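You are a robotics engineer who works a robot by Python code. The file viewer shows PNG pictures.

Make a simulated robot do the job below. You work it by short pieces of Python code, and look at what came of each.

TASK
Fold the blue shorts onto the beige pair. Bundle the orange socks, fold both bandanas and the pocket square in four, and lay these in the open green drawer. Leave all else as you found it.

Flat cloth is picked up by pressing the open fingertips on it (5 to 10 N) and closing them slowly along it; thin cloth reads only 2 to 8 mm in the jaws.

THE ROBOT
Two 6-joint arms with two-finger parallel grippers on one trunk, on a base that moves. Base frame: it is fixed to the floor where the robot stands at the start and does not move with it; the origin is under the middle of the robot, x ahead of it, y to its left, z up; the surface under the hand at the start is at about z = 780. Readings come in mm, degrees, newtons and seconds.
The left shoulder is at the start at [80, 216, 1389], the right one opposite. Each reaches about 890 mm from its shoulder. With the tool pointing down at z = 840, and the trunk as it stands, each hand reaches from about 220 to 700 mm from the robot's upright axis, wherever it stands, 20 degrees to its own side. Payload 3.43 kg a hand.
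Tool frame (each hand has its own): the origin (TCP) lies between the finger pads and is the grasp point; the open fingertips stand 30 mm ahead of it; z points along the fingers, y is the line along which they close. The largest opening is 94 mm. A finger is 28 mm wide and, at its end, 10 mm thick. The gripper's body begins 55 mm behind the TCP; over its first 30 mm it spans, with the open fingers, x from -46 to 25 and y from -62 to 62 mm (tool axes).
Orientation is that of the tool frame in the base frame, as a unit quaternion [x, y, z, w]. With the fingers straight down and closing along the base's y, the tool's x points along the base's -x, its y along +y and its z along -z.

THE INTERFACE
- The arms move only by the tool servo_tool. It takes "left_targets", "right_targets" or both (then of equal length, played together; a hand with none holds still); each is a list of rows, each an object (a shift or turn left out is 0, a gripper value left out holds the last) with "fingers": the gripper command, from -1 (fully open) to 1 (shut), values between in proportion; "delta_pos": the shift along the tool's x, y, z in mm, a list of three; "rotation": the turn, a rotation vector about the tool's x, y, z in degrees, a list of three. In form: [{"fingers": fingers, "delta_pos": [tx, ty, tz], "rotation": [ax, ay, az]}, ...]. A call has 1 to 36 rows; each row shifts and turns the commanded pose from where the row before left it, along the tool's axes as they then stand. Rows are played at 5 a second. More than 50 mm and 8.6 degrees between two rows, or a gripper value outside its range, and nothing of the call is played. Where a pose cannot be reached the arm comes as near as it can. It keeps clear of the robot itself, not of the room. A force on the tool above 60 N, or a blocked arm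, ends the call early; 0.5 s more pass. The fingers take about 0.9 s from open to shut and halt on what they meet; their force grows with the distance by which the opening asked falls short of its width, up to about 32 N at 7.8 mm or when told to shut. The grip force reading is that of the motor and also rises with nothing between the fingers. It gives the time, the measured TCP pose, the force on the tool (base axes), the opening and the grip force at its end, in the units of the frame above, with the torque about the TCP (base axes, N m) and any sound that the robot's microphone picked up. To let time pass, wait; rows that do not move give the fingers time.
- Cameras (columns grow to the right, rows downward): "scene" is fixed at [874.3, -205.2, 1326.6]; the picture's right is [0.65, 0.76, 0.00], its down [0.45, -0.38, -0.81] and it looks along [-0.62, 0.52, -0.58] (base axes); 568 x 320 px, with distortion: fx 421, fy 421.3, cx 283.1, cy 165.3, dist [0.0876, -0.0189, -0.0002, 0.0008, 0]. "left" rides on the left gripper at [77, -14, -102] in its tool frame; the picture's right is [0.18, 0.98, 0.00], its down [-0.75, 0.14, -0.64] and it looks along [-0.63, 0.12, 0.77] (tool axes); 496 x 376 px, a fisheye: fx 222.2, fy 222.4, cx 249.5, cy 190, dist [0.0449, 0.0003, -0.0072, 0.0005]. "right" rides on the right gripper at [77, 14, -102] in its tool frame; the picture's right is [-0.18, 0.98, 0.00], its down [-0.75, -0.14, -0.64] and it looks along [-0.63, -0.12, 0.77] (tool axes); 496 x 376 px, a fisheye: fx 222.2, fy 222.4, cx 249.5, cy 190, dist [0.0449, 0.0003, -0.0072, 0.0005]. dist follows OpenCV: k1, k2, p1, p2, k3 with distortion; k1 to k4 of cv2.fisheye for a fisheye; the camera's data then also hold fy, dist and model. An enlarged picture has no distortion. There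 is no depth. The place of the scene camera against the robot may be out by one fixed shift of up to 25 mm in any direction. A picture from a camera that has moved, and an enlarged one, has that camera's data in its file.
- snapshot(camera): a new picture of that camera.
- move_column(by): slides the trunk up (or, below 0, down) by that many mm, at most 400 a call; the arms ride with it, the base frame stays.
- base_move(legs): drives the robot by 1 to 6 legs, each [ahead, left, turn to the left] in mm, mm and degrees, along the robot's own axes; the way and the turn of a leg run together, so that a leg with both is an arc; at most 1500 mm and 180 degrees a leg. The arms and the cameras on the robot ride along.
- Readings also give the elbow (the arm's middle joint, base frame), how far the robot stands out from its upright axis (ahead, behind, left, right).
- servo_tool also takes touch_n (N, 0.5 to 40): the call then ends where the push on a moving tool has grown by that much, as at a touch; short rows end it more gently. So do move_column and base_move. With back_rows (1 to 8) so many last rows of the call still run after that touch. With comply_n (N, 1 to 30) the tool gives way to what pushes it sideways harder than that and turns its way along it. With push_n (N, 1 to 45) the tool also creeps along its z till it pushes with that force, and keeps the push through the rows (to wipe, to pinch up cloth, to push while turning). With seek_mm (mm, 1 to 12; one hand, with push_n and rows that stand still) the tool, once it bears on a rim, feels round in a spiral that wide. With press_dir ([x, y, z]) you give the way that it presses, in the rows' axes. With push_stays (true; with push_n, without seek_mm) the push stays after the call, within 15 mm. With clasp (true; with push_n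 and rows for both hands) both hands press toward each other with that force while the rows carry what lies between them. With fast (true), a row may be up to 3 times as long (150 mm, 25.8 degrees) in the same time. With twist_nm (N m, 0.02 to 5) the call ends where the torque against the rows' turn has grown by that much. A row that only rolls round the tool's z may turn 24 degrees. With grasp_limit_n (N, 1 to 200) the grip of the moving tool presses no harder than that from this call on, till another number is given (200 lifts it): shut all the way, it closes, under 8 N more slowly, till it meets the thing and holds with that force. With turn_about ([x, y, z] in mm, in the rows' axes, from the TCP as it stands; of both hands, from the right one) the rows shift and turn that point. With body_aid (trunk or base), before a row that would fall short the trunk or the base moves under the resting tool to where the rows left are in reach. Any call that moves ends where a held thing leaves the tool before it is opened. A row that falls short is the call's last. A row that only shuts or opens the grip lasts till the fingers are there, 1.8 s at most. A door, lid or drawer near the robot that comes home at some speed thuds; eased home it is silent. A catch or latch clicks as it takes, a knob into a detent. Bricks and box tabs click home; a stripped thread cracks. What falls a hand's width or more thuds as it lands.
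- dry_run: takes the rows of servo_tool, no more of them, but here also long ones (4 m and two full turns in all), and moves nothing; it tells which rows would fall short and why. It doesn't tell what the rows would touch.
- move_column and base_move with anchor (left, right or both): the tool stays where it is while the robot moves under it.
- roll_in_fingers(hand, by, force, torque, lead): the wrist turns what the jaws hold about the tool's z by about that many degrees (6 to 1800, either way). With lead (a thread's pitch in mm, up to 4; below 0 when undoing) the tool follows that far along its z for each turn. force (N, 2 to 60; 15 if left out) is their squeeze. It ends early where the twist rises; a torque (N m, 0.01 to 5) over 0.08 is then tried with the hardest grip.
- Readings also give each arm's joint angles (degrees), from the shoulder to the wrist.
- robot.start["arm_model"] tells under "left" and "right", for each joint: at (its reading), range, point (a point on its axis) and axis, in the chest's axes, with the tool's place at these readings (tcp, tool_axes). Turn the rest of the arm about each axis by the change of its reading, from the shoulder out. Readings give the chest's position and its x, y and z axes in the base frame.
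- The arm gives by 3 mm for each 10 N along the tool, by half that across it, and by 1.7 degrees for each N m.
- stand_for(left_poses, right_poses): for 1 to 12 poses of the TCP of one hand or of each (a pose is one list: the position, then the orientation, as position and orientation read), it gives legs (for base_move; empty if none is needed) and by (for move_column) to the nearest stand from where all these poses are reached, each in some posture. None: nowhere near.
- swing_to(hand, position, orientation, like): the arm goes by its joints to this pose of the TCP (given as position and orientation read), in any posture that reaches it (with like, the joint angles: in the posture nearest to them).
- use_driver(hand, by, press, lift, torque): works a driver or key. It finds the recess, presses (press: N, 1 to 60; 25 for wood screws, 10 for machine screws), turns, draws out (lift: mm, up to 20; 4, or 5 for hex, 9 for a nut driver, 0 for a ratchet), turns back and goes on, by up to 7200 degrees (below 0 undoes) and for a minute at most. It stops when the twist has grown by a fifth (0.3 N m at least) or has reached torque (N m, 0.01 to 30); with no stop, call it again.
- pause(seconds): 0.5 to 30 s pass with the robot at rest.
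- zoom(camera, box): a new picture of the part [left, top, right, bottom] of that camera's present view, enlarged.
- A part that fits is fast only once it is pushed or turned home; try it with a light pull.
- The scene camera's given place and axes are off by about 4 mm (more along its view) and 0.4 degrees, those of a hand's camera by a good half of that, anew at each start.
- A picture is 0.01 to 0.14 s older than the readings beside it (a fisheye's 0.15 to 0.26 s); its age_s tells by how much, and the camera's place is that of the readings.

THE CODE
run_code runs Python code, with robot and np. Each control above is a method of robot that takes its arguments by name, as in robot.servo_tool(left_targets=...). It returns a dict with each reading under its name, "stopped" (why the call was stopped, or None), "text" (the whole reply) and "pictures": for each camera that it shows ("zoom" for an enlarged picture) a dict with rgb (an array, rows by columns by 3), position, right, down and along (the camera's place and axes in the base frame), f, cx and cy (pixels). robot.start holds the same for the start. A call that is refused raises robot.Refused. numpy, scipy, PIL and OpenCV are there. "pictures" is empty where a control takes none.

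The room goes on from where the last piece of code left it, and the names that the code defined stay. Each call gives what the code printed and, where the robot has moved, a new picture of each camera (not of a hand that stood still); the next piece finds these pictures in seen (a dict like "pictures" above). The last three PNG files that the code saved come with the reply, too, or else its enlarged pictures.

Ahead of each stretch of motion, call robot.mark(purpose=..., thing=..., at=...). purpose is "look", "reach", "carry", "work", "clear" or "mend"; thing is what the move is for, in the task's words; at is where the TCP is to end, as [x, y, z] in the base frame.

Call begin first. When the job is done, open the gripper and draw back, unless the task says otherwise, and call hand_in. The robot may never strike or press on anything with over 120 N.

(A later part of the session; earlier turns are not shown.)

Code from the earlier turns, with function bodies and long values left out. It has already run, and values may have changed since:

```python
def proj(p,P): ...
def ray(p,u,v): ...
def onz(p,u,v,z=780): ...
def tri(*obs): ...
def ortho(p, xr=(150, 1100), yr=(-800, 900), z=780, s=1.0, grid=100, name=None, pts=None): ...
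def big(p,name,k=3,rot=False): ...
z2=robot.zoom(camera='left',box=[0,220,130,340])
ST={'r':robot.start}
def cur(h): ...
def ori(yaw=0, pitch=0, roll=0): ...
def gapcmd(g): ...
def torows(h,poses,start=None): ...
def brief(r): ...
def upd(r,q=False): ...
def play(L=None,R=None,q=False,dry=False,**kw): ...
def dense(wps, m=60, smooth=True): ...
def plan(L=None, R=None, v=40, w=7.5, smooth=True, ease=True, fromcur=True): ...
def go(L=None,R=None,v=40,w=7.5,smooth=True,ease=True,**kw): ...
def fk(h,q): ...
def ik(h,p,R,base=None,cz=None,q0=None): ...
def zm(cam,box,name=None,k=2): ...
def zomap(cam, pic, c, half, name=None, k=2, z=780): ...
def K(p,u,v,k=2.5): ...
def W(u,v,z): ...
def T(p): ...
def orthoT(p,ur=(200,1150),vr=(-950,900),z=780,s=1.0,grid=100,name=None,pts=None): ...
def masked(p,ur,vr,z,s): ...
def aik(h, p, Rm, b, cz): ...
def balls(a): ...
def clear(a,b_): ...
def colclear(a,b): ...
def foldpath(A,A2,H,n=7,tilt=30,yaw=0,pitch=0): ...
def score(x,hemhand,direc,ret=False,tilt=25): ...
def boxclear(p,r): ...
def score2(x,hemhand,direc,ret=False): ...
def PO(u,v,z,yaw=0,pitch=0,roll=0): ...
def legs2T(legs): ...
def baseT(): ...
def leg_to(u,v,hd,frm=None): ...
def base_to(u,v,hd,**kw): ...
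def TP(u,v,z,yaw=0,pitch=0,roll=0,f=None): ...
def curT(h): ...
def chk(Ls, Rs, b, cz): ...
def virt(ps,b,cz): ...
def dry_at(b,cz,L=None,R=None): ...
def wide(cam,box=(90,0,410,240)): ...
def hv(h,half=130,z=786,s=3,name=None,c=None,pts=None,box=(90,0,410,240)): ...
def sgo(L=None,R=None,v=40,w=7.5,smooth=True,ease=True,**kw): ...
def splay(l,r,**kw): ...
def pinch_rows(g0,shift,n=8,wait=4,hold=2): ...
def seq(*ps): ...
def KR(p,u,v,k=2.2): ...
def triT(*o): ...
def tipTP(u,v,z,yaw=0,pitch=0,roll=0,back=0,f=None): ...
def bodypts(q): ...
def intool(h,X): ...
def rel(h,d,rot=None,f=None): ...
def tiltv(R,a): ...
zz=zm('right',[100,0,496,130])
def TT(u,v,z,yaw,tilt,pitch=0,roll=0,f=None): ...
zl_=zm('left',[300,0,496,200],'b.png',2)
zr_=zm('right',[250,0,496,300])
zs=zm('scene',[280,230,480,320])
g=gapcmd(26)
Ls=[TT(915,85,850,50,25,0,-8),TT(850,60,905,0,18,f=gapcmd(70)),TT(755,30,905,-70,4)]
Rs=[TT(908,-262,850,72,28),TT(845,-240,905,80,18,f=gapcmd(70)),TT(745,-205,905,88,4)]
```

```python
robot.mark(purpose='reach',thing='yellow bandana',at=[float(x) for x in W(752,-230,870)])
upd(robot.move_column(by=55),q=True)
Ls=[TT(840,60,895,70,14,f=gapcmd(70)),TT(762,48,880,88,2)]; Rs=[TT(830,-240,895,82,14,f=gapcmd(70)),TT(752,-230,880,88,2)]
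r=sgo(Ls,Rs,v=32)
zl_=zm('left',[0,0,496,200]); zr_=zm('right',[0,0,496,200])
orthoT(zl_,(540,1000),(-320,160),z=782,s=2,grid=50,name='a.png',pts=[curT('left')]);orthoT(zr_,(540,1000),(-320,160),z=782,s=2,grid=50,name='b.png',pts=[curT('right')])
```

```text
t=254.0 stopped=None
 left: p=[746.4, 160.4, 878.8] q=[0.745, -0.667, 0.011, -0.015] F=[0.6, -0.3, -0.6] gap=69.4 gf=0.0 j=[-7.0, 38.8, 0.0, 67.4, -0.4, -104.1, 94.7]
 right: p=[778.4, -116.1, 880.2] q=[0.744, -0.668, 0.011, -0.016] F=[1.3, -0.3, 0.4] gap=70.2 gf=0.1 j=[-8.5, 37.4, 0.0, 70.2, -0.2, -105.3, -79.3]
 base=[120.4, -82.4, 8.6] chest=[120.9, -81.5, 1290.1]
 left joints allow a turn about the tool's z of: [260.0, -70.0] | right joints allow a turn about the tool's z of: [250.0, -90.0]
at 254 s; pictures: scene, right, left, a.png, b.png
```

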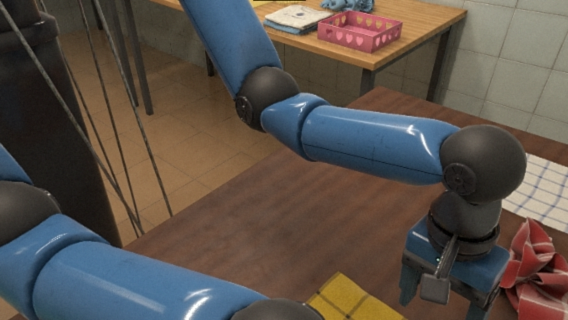

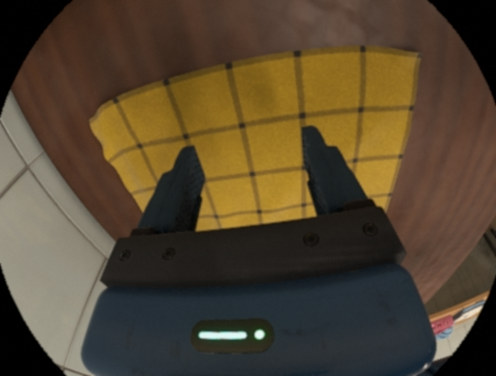

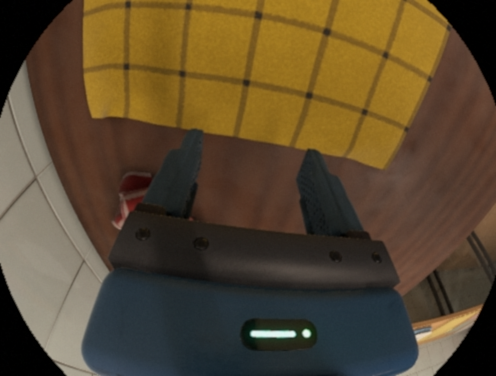

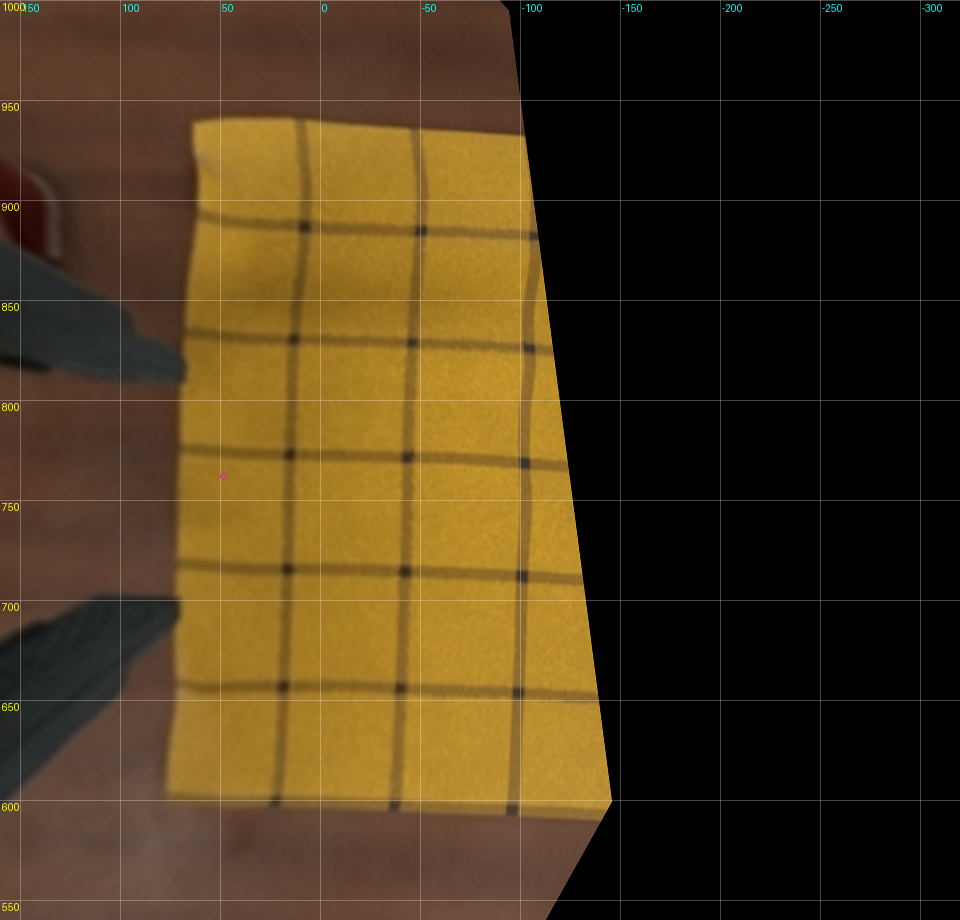

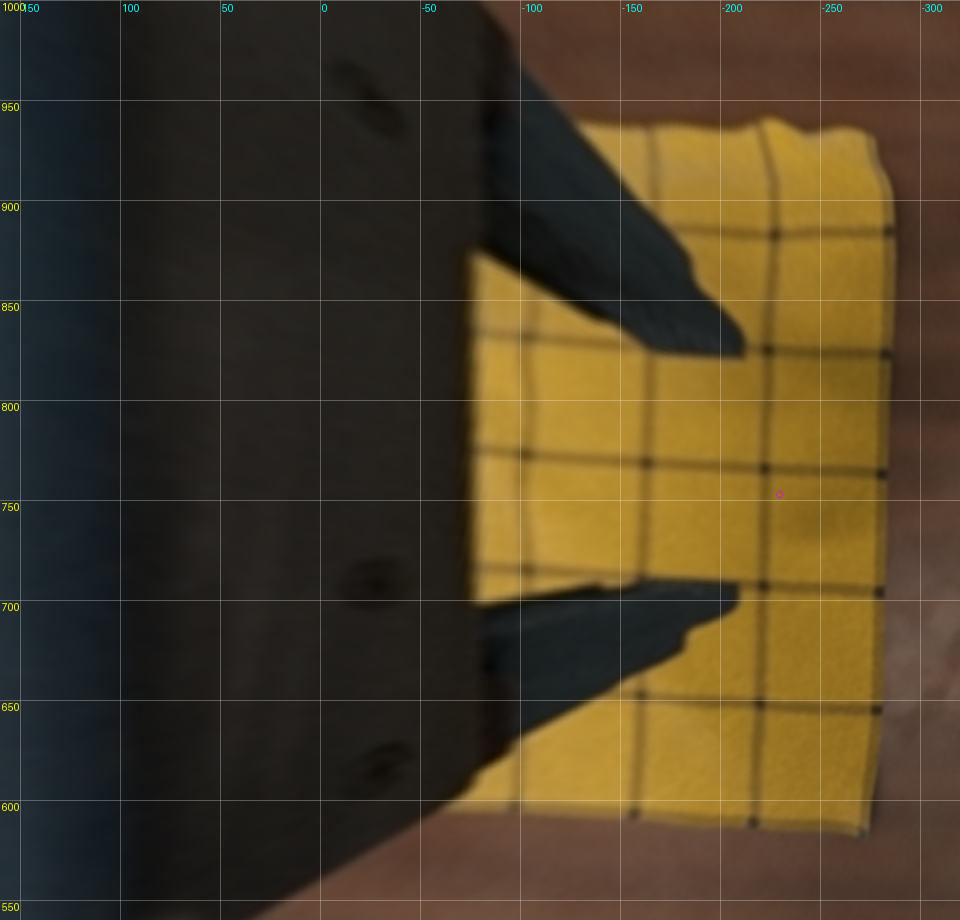

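```python
robot.mark(purpose='reach',thing='yellow bandana',at=[float(x) for x in W(759,-246,811)])
r=sgo([TT(769,36,835,88,0,f=gapcmd(58)),TT(769,36,815,88,0)],[TT(759,-246,835,88,0,f=gapcmd(58)),TT(759,-246,815,88,0)],v=25,q=True)
r=upd(robot.servo_tool(left_targets=pinch_rows(58,0,n=8,wait=6),right_targets=pinch_rows(58,0,n=8,wait=6),push_n=7))
print(curT('left'),curT('right'))
zm('left',[100,0,400,200],'a.png',1.5);zm('right',[100,0,400,200],'b.png',1.5)
```

```text
t=265.1 stopped=None
 left: p=[755.3, 149.1, 811.2] q=[0.746, -0.666, 0.001, -0.001] F=[-1.1, 0.3, 7.9] gap=7.8 gf=4.1 j=[-8.0, 42.1, 0.0, 49.0, 0.0, -91.0, 95.9]
 right: p=[786.1, -130.7, 811.1] q=[0.747, -0.665, 0.004, -0.001] F=[0.1, -1.2, 6.2] gap=7.0 gf=3.9 j=[-6.9, 38.9, 0.0, 54.9, -0.2, -93.5, -81.2]
 base=[120.4, -82.4, 8.6] chest=[118.3, -81.9, 1290.2]
 left joints allow a turn about the tool's z of: [260.0, -70.0] | right joints allow a turn about the tool's z of: [250.0, -90.0]
[769.   35.8 811.2] [ 758.1 -245.5  811.1]
at 265 s; pictures: scene, right, left, a.png, b.png
```

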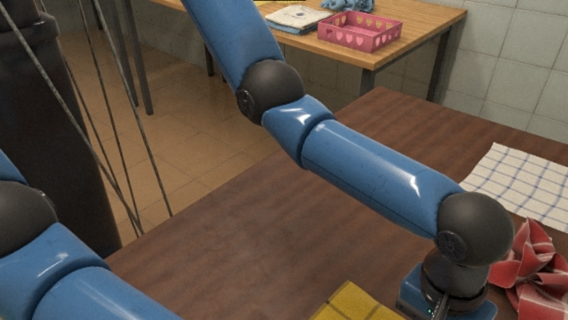

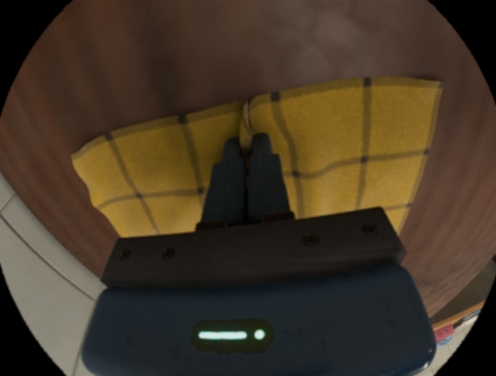

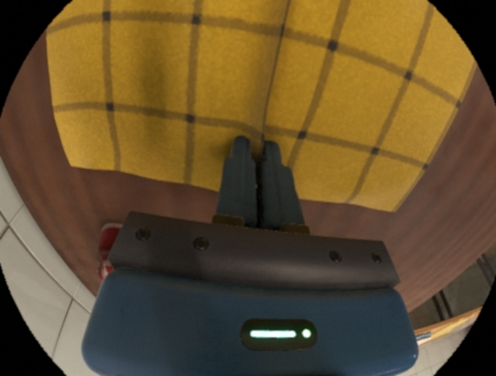

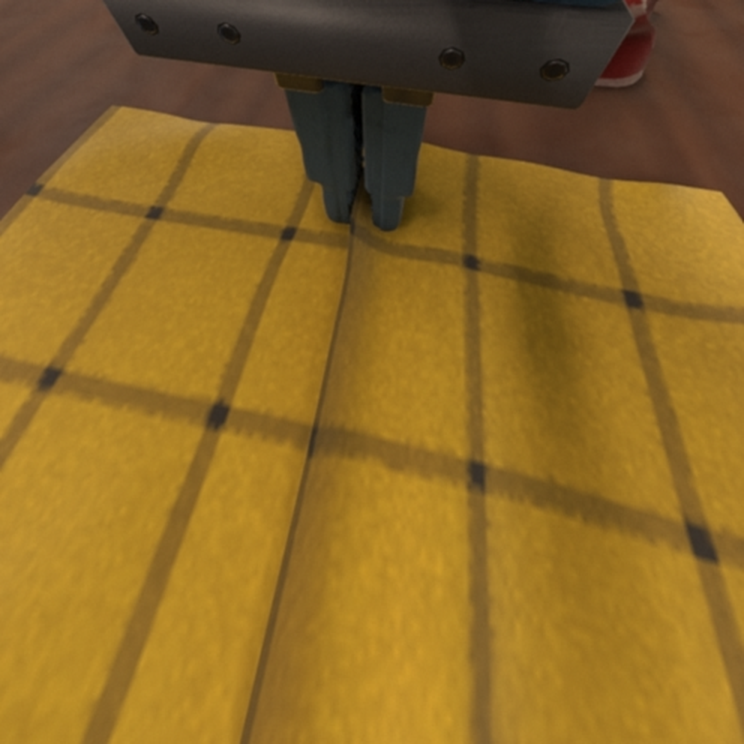

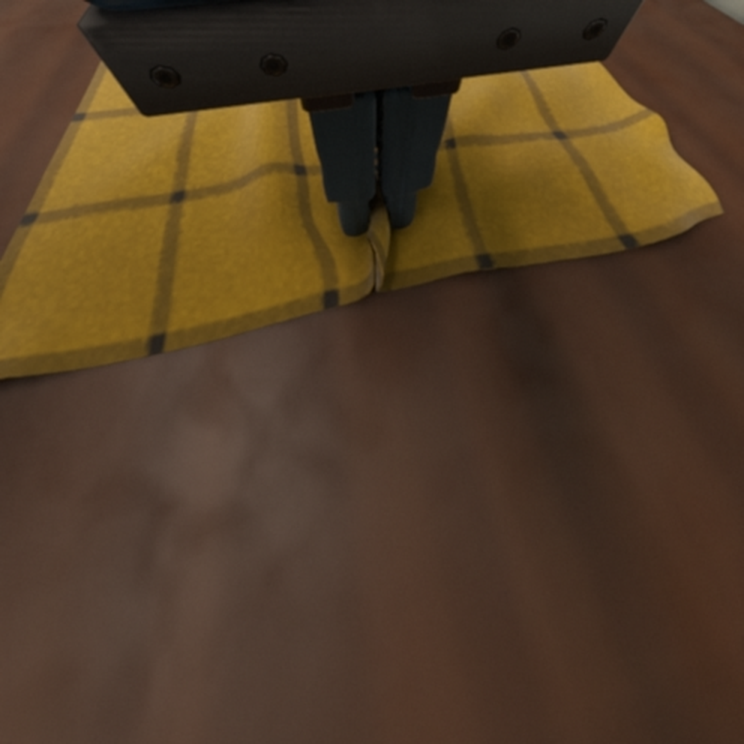

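```python
r=upd(robot.servo_tool(left_targets=[{'fingers':1.0}]*2,right_targets=[{'fingers':1.0}]*2))
robot.mark(purpose='work',thing='yellow bandana',at=[float(x) for x in W(755,-247,980)])
if r['left_grasp_force']>7 and r['right_grasp_force']>7:
    r=sgo([TT(769,37,870,88,6),TT(765,38,985,88,32)],[TT(759,-247,870,88,6),TT(755,-248,985,88,32)],v=28)
    zm('left',[100,0,496,200],'a.png',1.6);zm('right',[100,0,496,200],'b.png',1.6)
```

```text
t=265.6 stopped=None
 left: p=[755.3, 149.1, 811.2] q=[0.746, -0.666, 0.001, -0.001] F=[-1.2, 0.3, 8.0] gap=7.8 gf=5.1 j=[-8.0, 42.1, 0.0, 49.0, 0.0, -91.0, 95.9]
 right: p=[786.1, -130.7, 811.1] q=[0.747, -0.665, 0.004, -0.001] F=[0.0, -1.1, 6.2] gap=7.0 gf=3.7 j=[-6.9, 38.9, 0.0, 54.9, -0.2, -93.5, -81.2]
 base=[120.4, -82.4, 8.6] chest=[118.3, -81.9, 1290.2]
 left joints allow a turn about the tool's z of: [260.0, -70.0] | right joints allow a turn about the tool's z of: [250.0, -90.0]
at 266 s; pictures: scene
```

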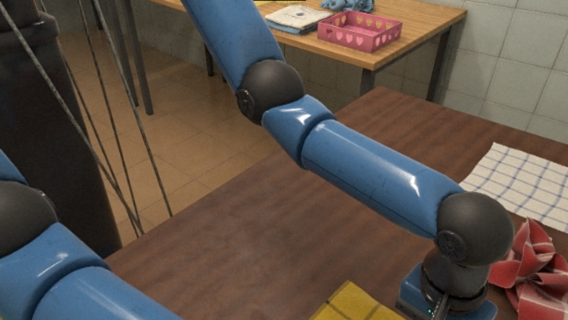

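```python
r=sgo([TT(769,36,822,88,0,f=1),TT(769,37,850,88,3)],[TT(759,-246,822,88,0,f=1),TT(759,-247,850,88,3)],v=14)
zm('left',[150,40,370,200],'a.png',1.5);zm('right',[150,40,370,200],'b.png',1.5)
```

```text
t=266.7 stopped=stopped in row 3 (left hand): the held thing left the tool; the commanded pose is now the measured one
 left: p=[755.1, 150.2, 835.2] q=[0.745, -0.666, 0.012, -0.012] F=[2.2, 0.1, 0.4] gap=1.6 gf=31.9 j=[-7.9, 39.8, 0.0, 57.8, -0.1, -95.6, 95.8]
 right: p=[787.9, -131.8, 835.3] q=[0.747, -0.665, 0.008, -0.013] F=[0.2, -1.1, 1.3] gap=2.2 gf=30.6 j=[-6.7, 37.6, 0.0, 61.8, 0.0, -97.6, -81.5]
 base=[120.4, -82.4, 8.6] chest=[121.3, -81.3, 1290.1]
 left joints allow a turn about the tool's z of: [260.0, -70.0] | right joints allow a turn about the tool's z of: [250.0, -90.0] | stopped in row 3 (left hand): the held thing left the tool; the commanded pose is now the measured one
at 267 s; pictures: scene, right, left, a.png, b.png
```

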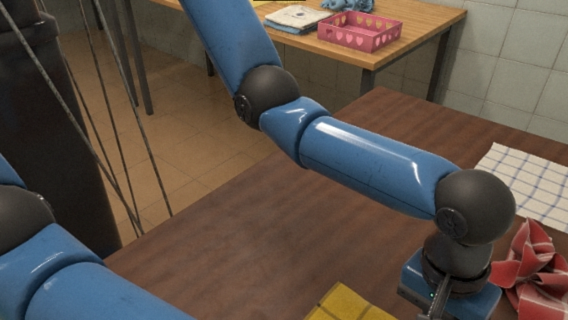

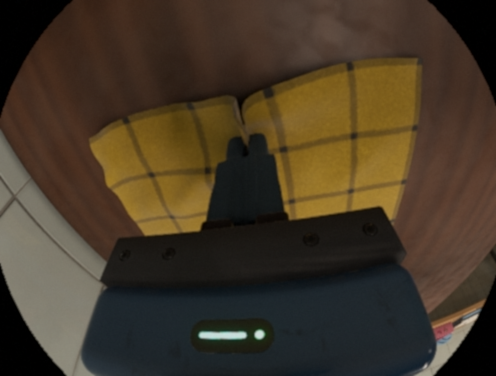

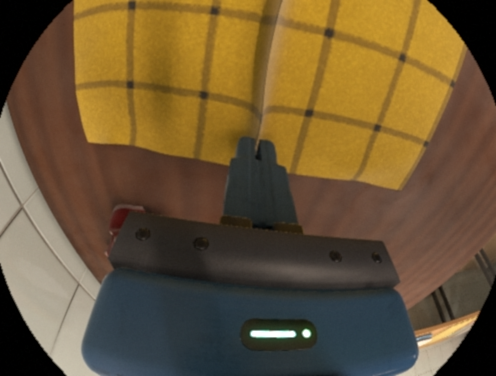

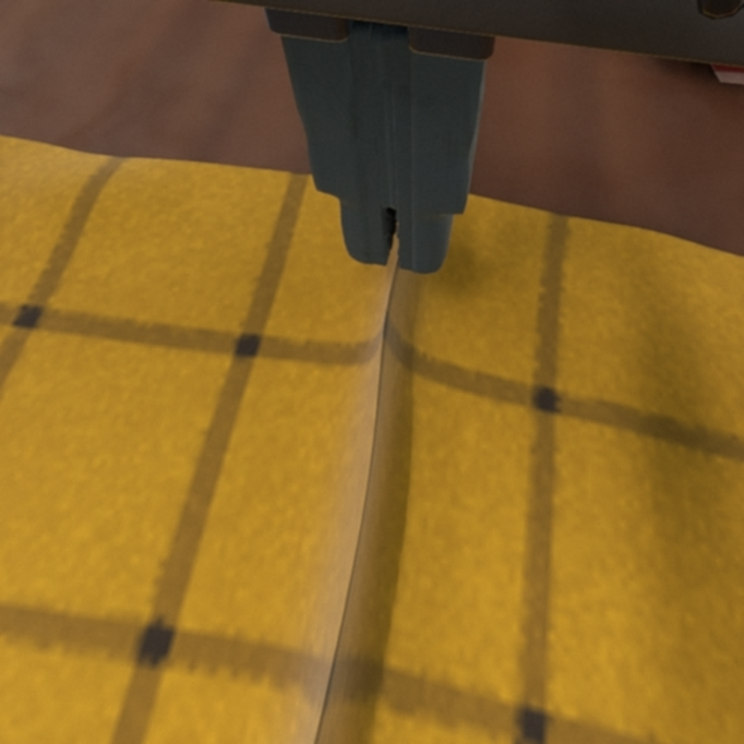

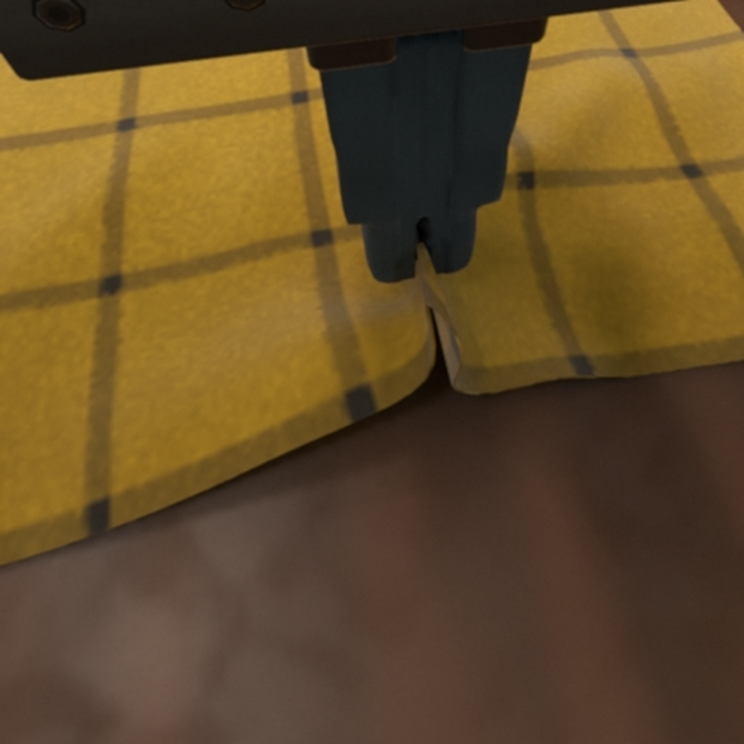

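```python
print(curT('left'),curT('right'))
```

```text
[769.   36.9 835.2] [ 759.8 -246.8  835.3]
at 267 s; pictures: none, as the robot has not moved
```

```python
a=zm('left',(130,40,370,240),'l.png',1.6); b=zm('right',(130,40,370,240),'r.png',1.6)
sc=robot.snapshot(camera='scene')['pictures']['scene']; big(sc,'s.png',2)
print(ST['r']['text'])
```

```text
t: 266.7
left_position: [755.1, 150.2, 835.2]
left_orientation: [0.745, -0.666, 0.012, -0.012]
left_ft_force: [2.2, 0.1, 0.4]
left_torque: [-0.04, 0.1, 0.02]
left_finger_gap: 1.6
left_grasp_force: 31.9
left_joint angles: [-7.9, 39.8, 0.0, 57.8, -0.1, -95.6, 95.8]
left_elbow: [428.0, 146.0, 1036.0]
right_position: [787.9, -131.8, 835.3]
right_orientation: [0.747, -0.665, 0.008, -0.013]
right_ft_force: [0.2, -1.1, 1.3]
right_torque: [-0.01, -0.14, -0.05]
right_finger_gap: 2.2
right_grasp_force: 30.6
right_joint angles: [-6.7, 37.6, 0.0, 61.8, 0.0, -97.6, -81.5]
right_elbow: [473.0, -217.0, 1026.0]
left joints allow a turn about the tool's z of: [260.0, -70.0]
right joints allow a turn about the tool's z of: [250.0, -90.0]
trunk travel left (down, up): [-622.0, 218.0]
robot x, y, heading: [120.4, -82.4, 8.6]
stands out: [710.0, 400.0, 340.0, 340.0]
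chest position: [121.3, -81.3, 1290.1]
chest axes: [[0.989, 0.1482, -0.0009], [-0.1482, 0.989, 0.0], [0.0009, 0.0001, 1.0]]
stopped in row 3 (left hand): the held thing left the tool; the commanded pose is now the measured one
at 267 s; pictures: l.png, r.png, s.png
```

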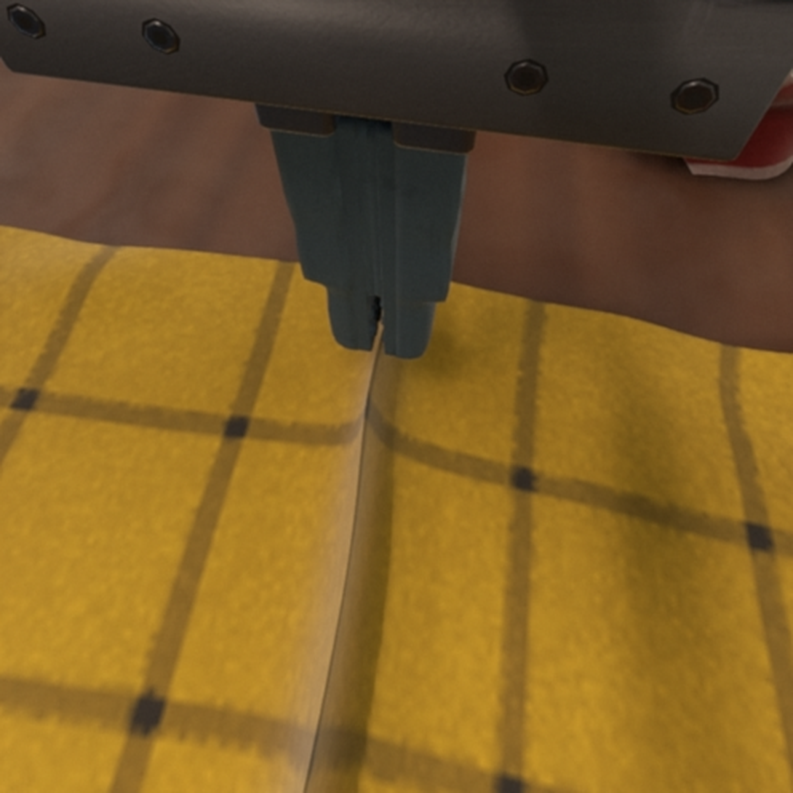

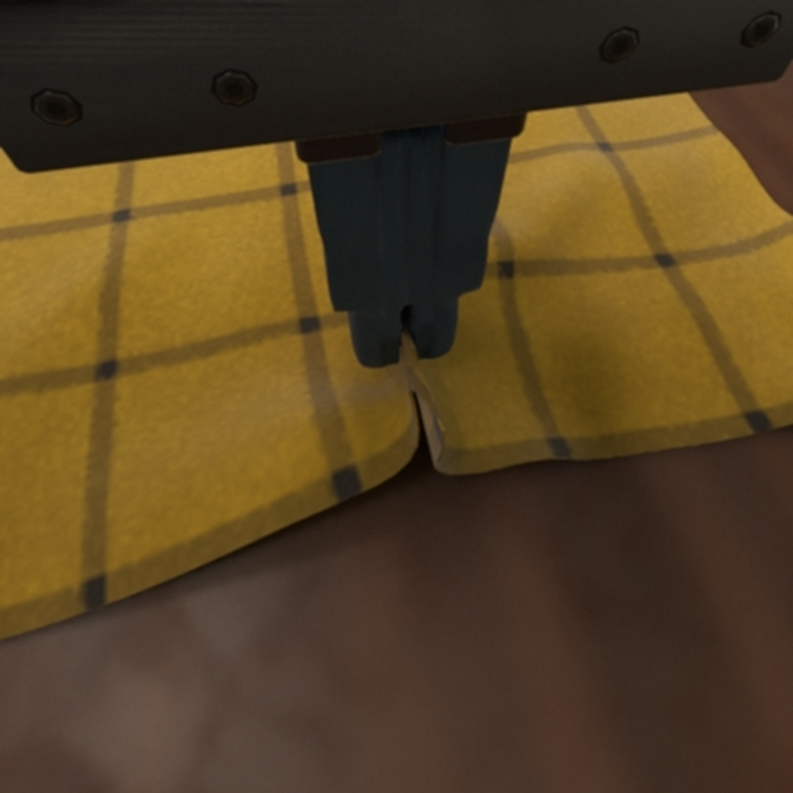

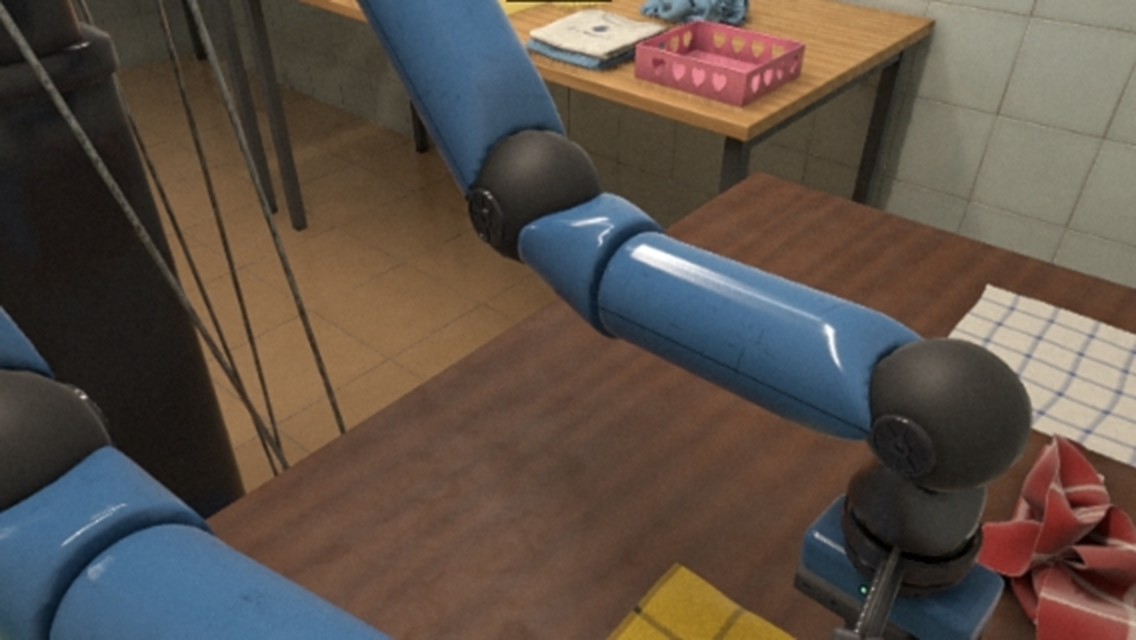

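```python
robot.mark(purpose='work',thing='yellow bandana',at=[float(x) for x in W(765,38,1000)])
r=sgo([TT(769,37,870,88,6),TT(765,38,1000,88,32)],[TT(759,-247,870,88,6),TT(755,-248,1000,88,32)],v=25)
a=zm('left',(60,20,440,376),'l.png',1.2); b=zm('right',(60,20,440,376),'r.png',1.2)
```

```text
t=269.3 stopped=None
 left: p=[750.5, 150.9, 1000.9] q=[0.719, -0.638, 0.177, -0.213] F=[2.4, -0.6, 0.5] gap=1.6 gf=31.6 j=[-9.6, 29.7, 0.0, 101.5, -5.2, -99.4, 95.6]
 right: p=[782.2, -133.5, 1000.3] q=[0.717, -0.64, 0.176, -0.214] F=[1.4, 0.2, 0.0] gap=2.2 gf=31.1 j=[-8.2, 28.0, 0.0, 104.4, -4.2, -100.5, -81.9]
 base=[120.4, -82.4, 8.6] chest=[120.7, -81.5, 1290.1]
 left joints allow a turn about the tool's z of: [260.0, -70.0] | right joints allow a turn about the tool's z of: [250.0, -90.0]
at 270 s; pictures: scene, right, left, l.png, r.png
```

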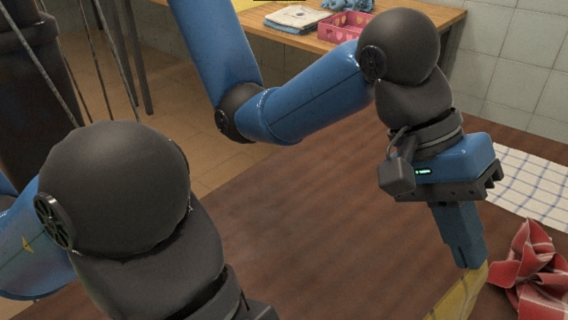

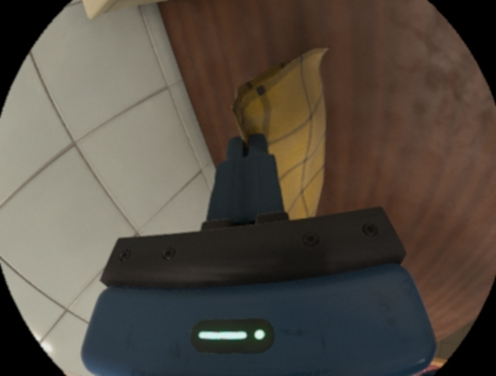

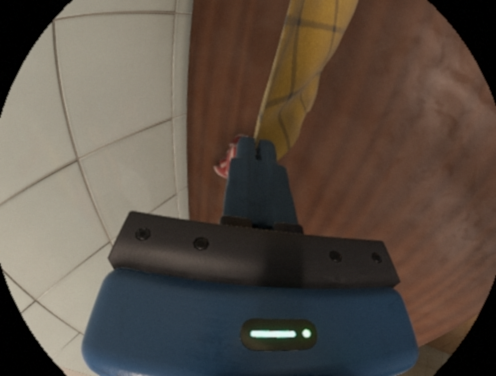

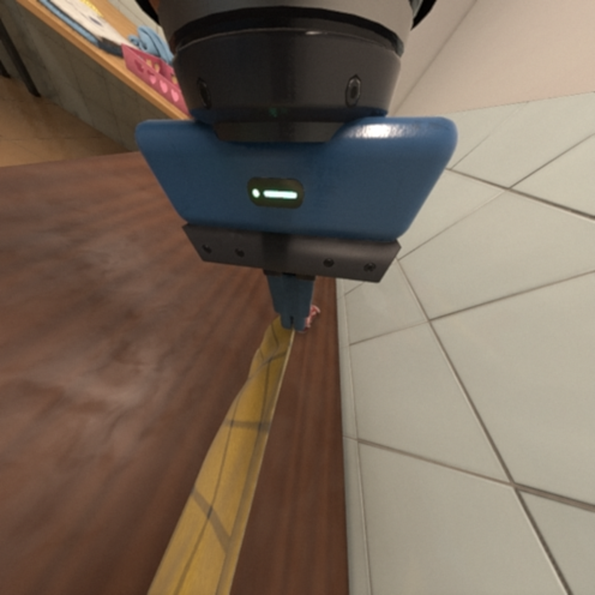

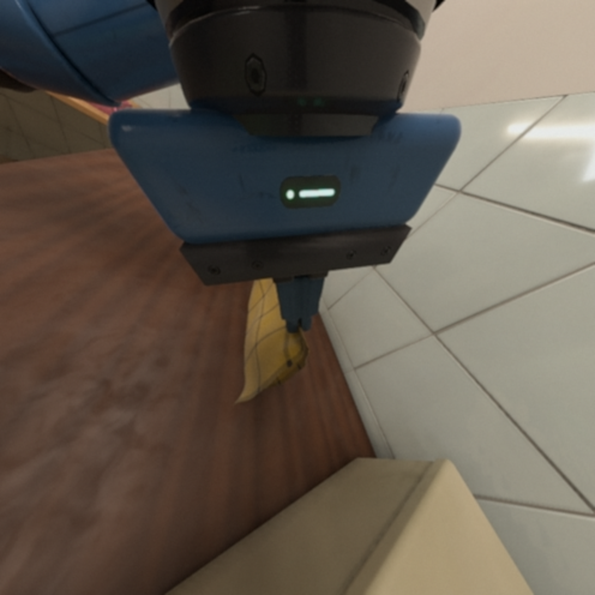

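```python
a=zm('left',(210,0,380,170),'l.png',1.5); b=zm('right',(200,20,370,190),'r.png',1.5)
s=zm('scene',(380,200,568,320),'s.png',1.5)
```

```text
at 271 s; pictures: l.png, r.png, s.png
```

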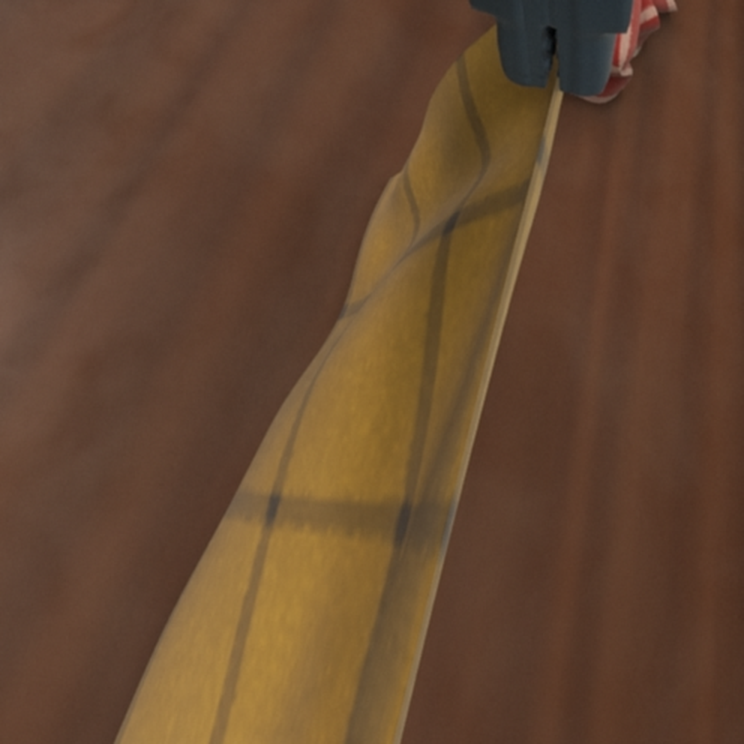

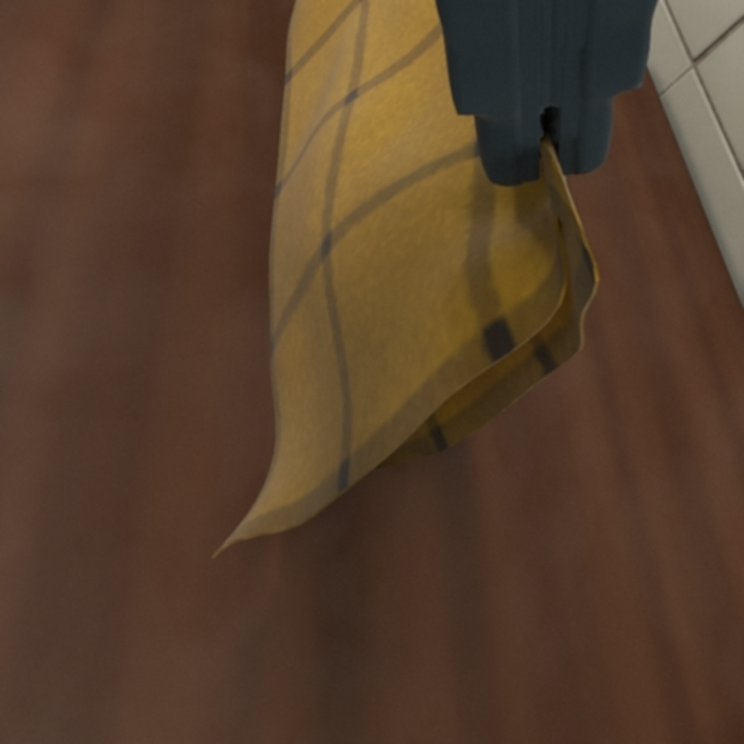

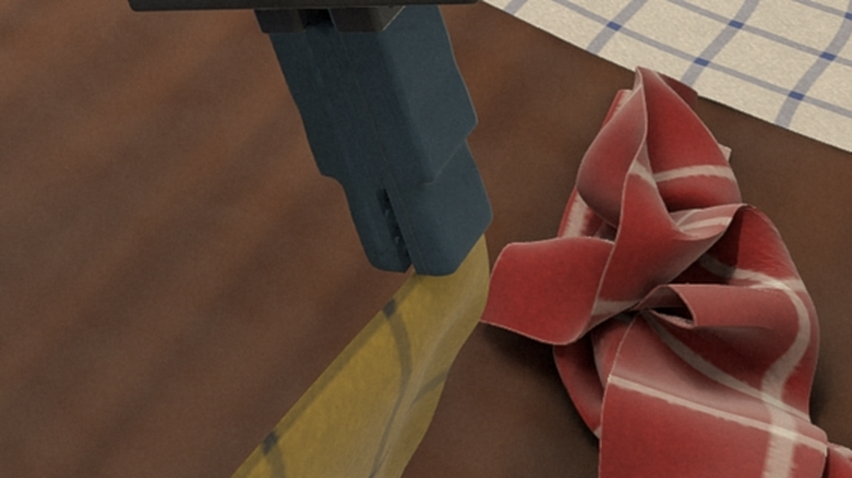

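```python
for z in (785,800,815,830):
    print(z,T(onz(*KR(b,213,556,1.5),z)))
print('ridge end', [T(onz(*KR(b,598,280,1.5),z)) for z in (960,970)])
def layp(v,dv=0):
    return [TT(715,v,968,88,36),TT(635,v,918,88,42),TT(555,v,850,88,46),TT(510,v,812,88,48)]
L=layp(38); R=[(p+W(-10,0,0)-W(0,0,0),Rr,f) for p,Rr,f in layp(-248)]
l,r_=plan(L,R,30,7.5,True,True); print(len(l)); play(l,r_,dry=True)
```

```text
785 [ 753.7 -290.9  785. ]
800 [ 750.2 -292.6  800. ]
815 [ 746.7 -294.2  815. ]
830 [ 743.1 -295.9  830. ]
ridge end [array([ 786.9, -275.8,  960. ]), array([ 778.2, -279.8,  970. ])]
12
every row is in reach
at 271 s; pictures: scene
```

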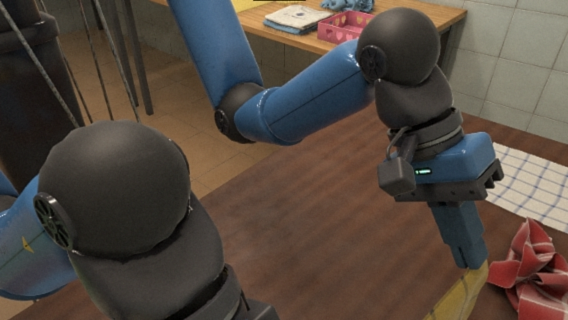

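```python
robot.mark(purpose='work',thing='yellow bandana',at=[float(x) for x in L[-1][0]])
r=sgo(L,R,v=24)
a=zm('left',(130,0,400,270),'l.png',1.2); b=zm('right',(130,0,400,270),'r.png',1.2)
```

```text
t=274.6 stopped=None
 left: p=[498.5, 113.3, 812.6] q=[0.682, -0.61, 0.258, -0.31] F=[3.9, -2.3, -1.3] gap=1.6 gf=31.8 j=[-24.6, -26.9, 0.0, 123.7, -22.2, -54.0, 118.6]
 right: p=[531.2, -173.0, 812.9] q=[0.684, -0.606, 0.261, -0.31] F=[2.1, 2.9, 1.6] gap=2.2 gf=31.0 j=[-21.9, -29.5, 0.0, 125.1, -20.7, -51.9, -60.1]
 base=[120.4, -82.4, 8.6] chest=[120.5, -81.5, 1290.1]
 left joints allow a turn about the tool's z of: [290.0, -50.0] | right joints allow a turn about the tool's z of: [230.0, -110.0]
at 275 s; pictures: scene, right, left, l.png, r.png
```

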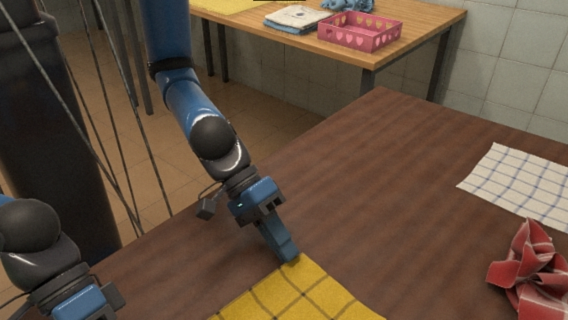

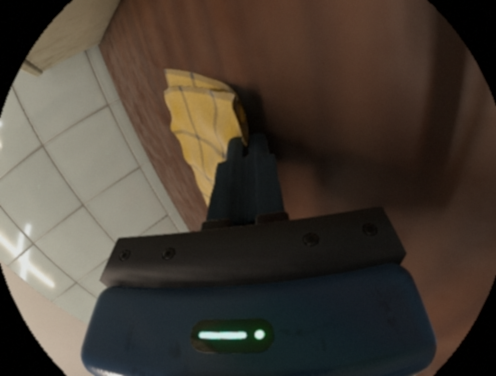

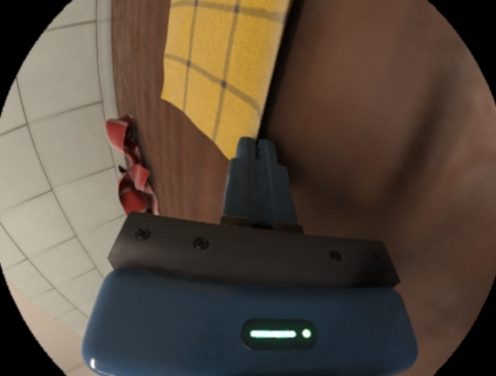

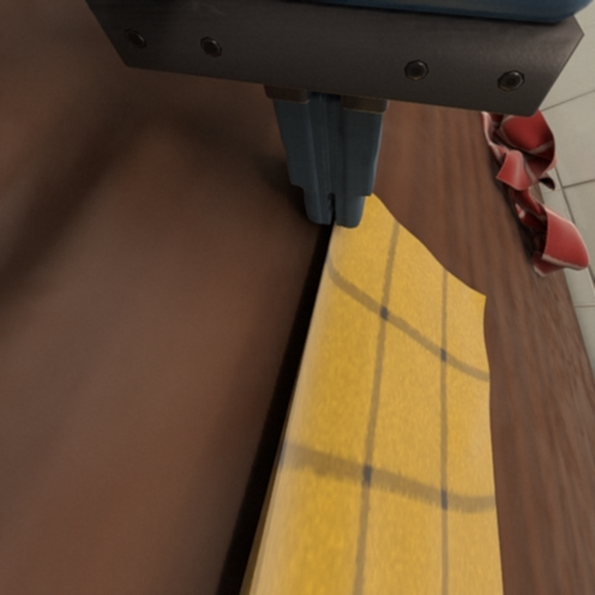

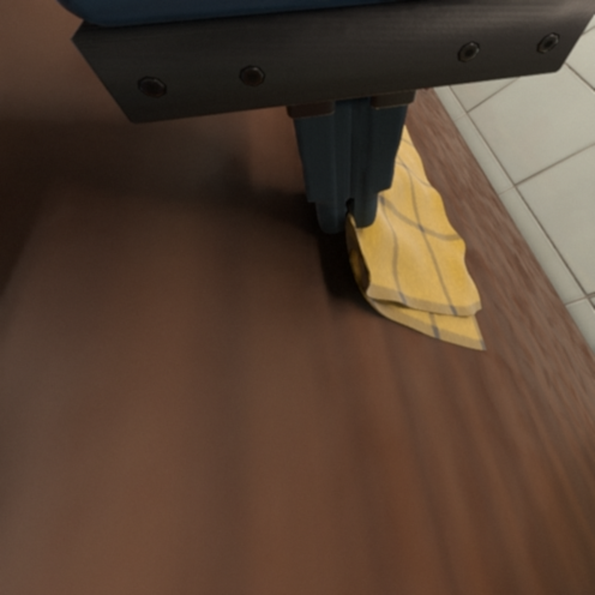

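```python
robot.mark(purpose='clear',thing='yellow bandana',at=[float(x) for x in W(470,-248,850)])
def relrows(h,g=16,back=32):
    p,R=cur(h); y=R.apply([0,1,0]); s=1 if y[2]>0 else -1   # shift toward the upper finger
    P=[(p+s*y*g/4,R,gapcmd(g/2)),(p+s*y*g/2,R,gapcmd(g)),(p+s*y*g/2,R,gapcmd(g))]
    z=R.apply([0,0,1])
    for k in (0.3,0.65,1.0): P.append((p+s*y*g/2-z*back*k,R,gapcmd(g)))
    return P
r=splay(relrows('left'),relrows('right'),q=True)
robot.mark(purpose='reach',thing='yellow bandana',at=[float(x) for x in W(615,-105,960)])
r=sgo([TT(460,70,900,70,36,f=gapcmd(30)),TP(500,150,990,10,20,0,f=gapcmd(40))],[TT(470,-230,900,70,36,f=gapcmd(30)),TP(600,-110,965,0,0,0,f=gapcmd(90))],v=40,w=8)
zz=wide('right',(40,0,456,300)); orthoT(zz,(470,780),(-340,130),z=784,s=2,grid=50,name='r.png')
sc=robot.snapshot(camera='scene')['pictures']['scene']; z2=zm('scene',(180,200,440,320)); orthoT(z2,(470,780),(-340,130),z=784,s=2,grid=50,name='s.png')
```

```text
Traceback (most recent call last):
  File "code100", line 11, in <module>
    r=sgo([TT(460,70,900,70,36,f=gapcmd(30)),TP(500,150,990,10,20,0,f=gapcmd(40))],[TT(470,-230,900,70,36,f=gapcmd(30)),TP(600,-110,965,0,0,0,f=gapcmd(90))],v=40,w=8)
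  File "code25", line 3, in sgo
    l,r=plan(L,R,v,w,smooth,ease); return splay(l,r,**kw)
                                          ~~~~~^^^^^^^^^^
  File "code25", line 11, in splay
    if 'every row is in reach' not in t: raise RuntimeError(t)
                                         ^^^^^^^^^^^^^^^^^^^^^
RuntimeError: left hand would fall short: row 5, 6, 7, 8, 9, 10, 11, 12, 13, 14 (row 5: joint 3 at its end (1 is at the shoulder); short by 5.0 mm and 3.0 degrees; the last pose is in reach with the trunk moved by 100.0 mm; with body_aid the robot looks for a place from which the rows are in reach)
right hand would fall short: row 8, 9, 10, 11, 12, 13, 14 (row 8: joint 5 at its end (1 is at the shoulder); short by 10.0 mm and 4.0 degrees; the last pose is in reach with the trunk moved by 150.0 mm; with body_aid the robot looks for a place from which the rows are in reach)
at 276 s; pictures: scene, right, left
```

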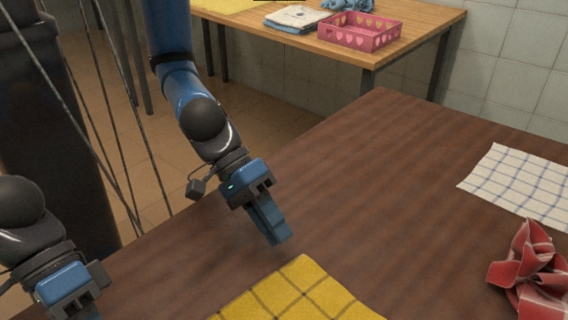

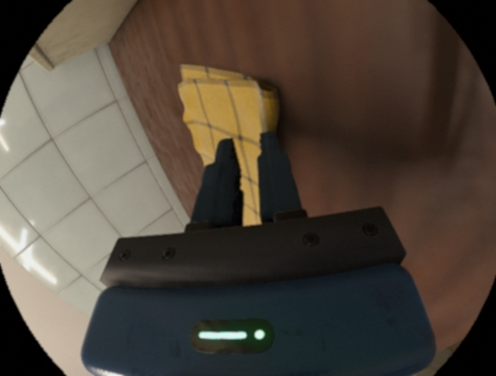

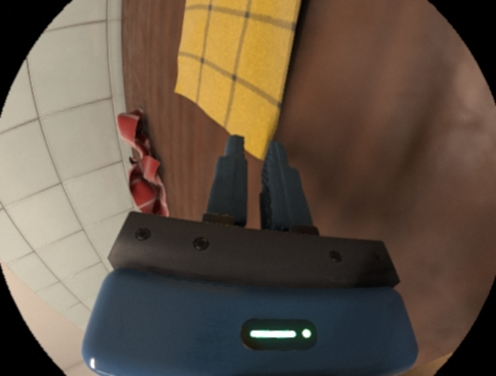

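```python
r=upd(robot.move_column(by=190))
print(curT('left'),curT('right'))
r=sgo([TP(500,150,1050,10,20,0,f=gapcmd(40))],[TP(600,-110,975,0,0,0,f=gapcmd(90))],v=40,w=8)
zz=wide('right',(40,0,456,300)); orthoT(zz,(470,780),(-340,130),z=784,s=2,grid=50,name='r.png')
z2=zm('scene',(180,200,440,320)); orthoT(z2,(470,780),(-340,130),z=784,s=2,grid=50,name='s.png')
```

```text
t=279.2 stopped=None
 left: p=[479.9, 111.3, 1029.1] q=[0.681, -0.61, 0.258, -0.312] F=[2.4, -0.4, -0.4] gap=15.7 gf=0.2 j=[-27.2, -29.8, 0.0, 129.9, -23.5, -58.0, 119.8]
 right: p=[513.2, -175.8, 1029.8] q=[0.684, -0.607, 0.261, -0.31] F=[2.1, 0.3, 1.3] gap=16.2 gf=0.0 j=[-24.4, -32.4, 0.0, 131.4, -21.8, -55.9, -58.8]
 base=[120.4, -82.4, 8.6] chest=[120.3, -81.5, 1480.2]
[ 491.1   39.1 1029.1] [ 481.6 -249.7 1029.8]
t=283.2 stopped=None
 left: p=[473.5, 221.5, 1050.4] q=[-0.157, 0.972, 0.027, 0.172] F=[2.3, 0.2, 0.7] gap=39.7 gf=0.1 j=[4.7, -13.6, 0.0, 133.0, -1.7, -99.4, 4.6]
 right: p=[610.5, -20.9, 976.6] q=[-0.073, 0.997, 0.001, 0.0] F=[1.7, 0.1, -0.8] gap=89.9 gf=0.1 j=[-26.1, 17.3, 0.0, 85.9, 0.1, -103.1, 26.2]
 base=[120.4, -82.4, 8.6] chest=[120.3, -81.5, 1480.2]
 left joints allow a turn about the tool's z of: [170.0, -160.0] | right joints allow a turn about the tool's z of: [140.0, -190.0]
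at 283 s; pictures: scene, right, left, r.png, s.png
```

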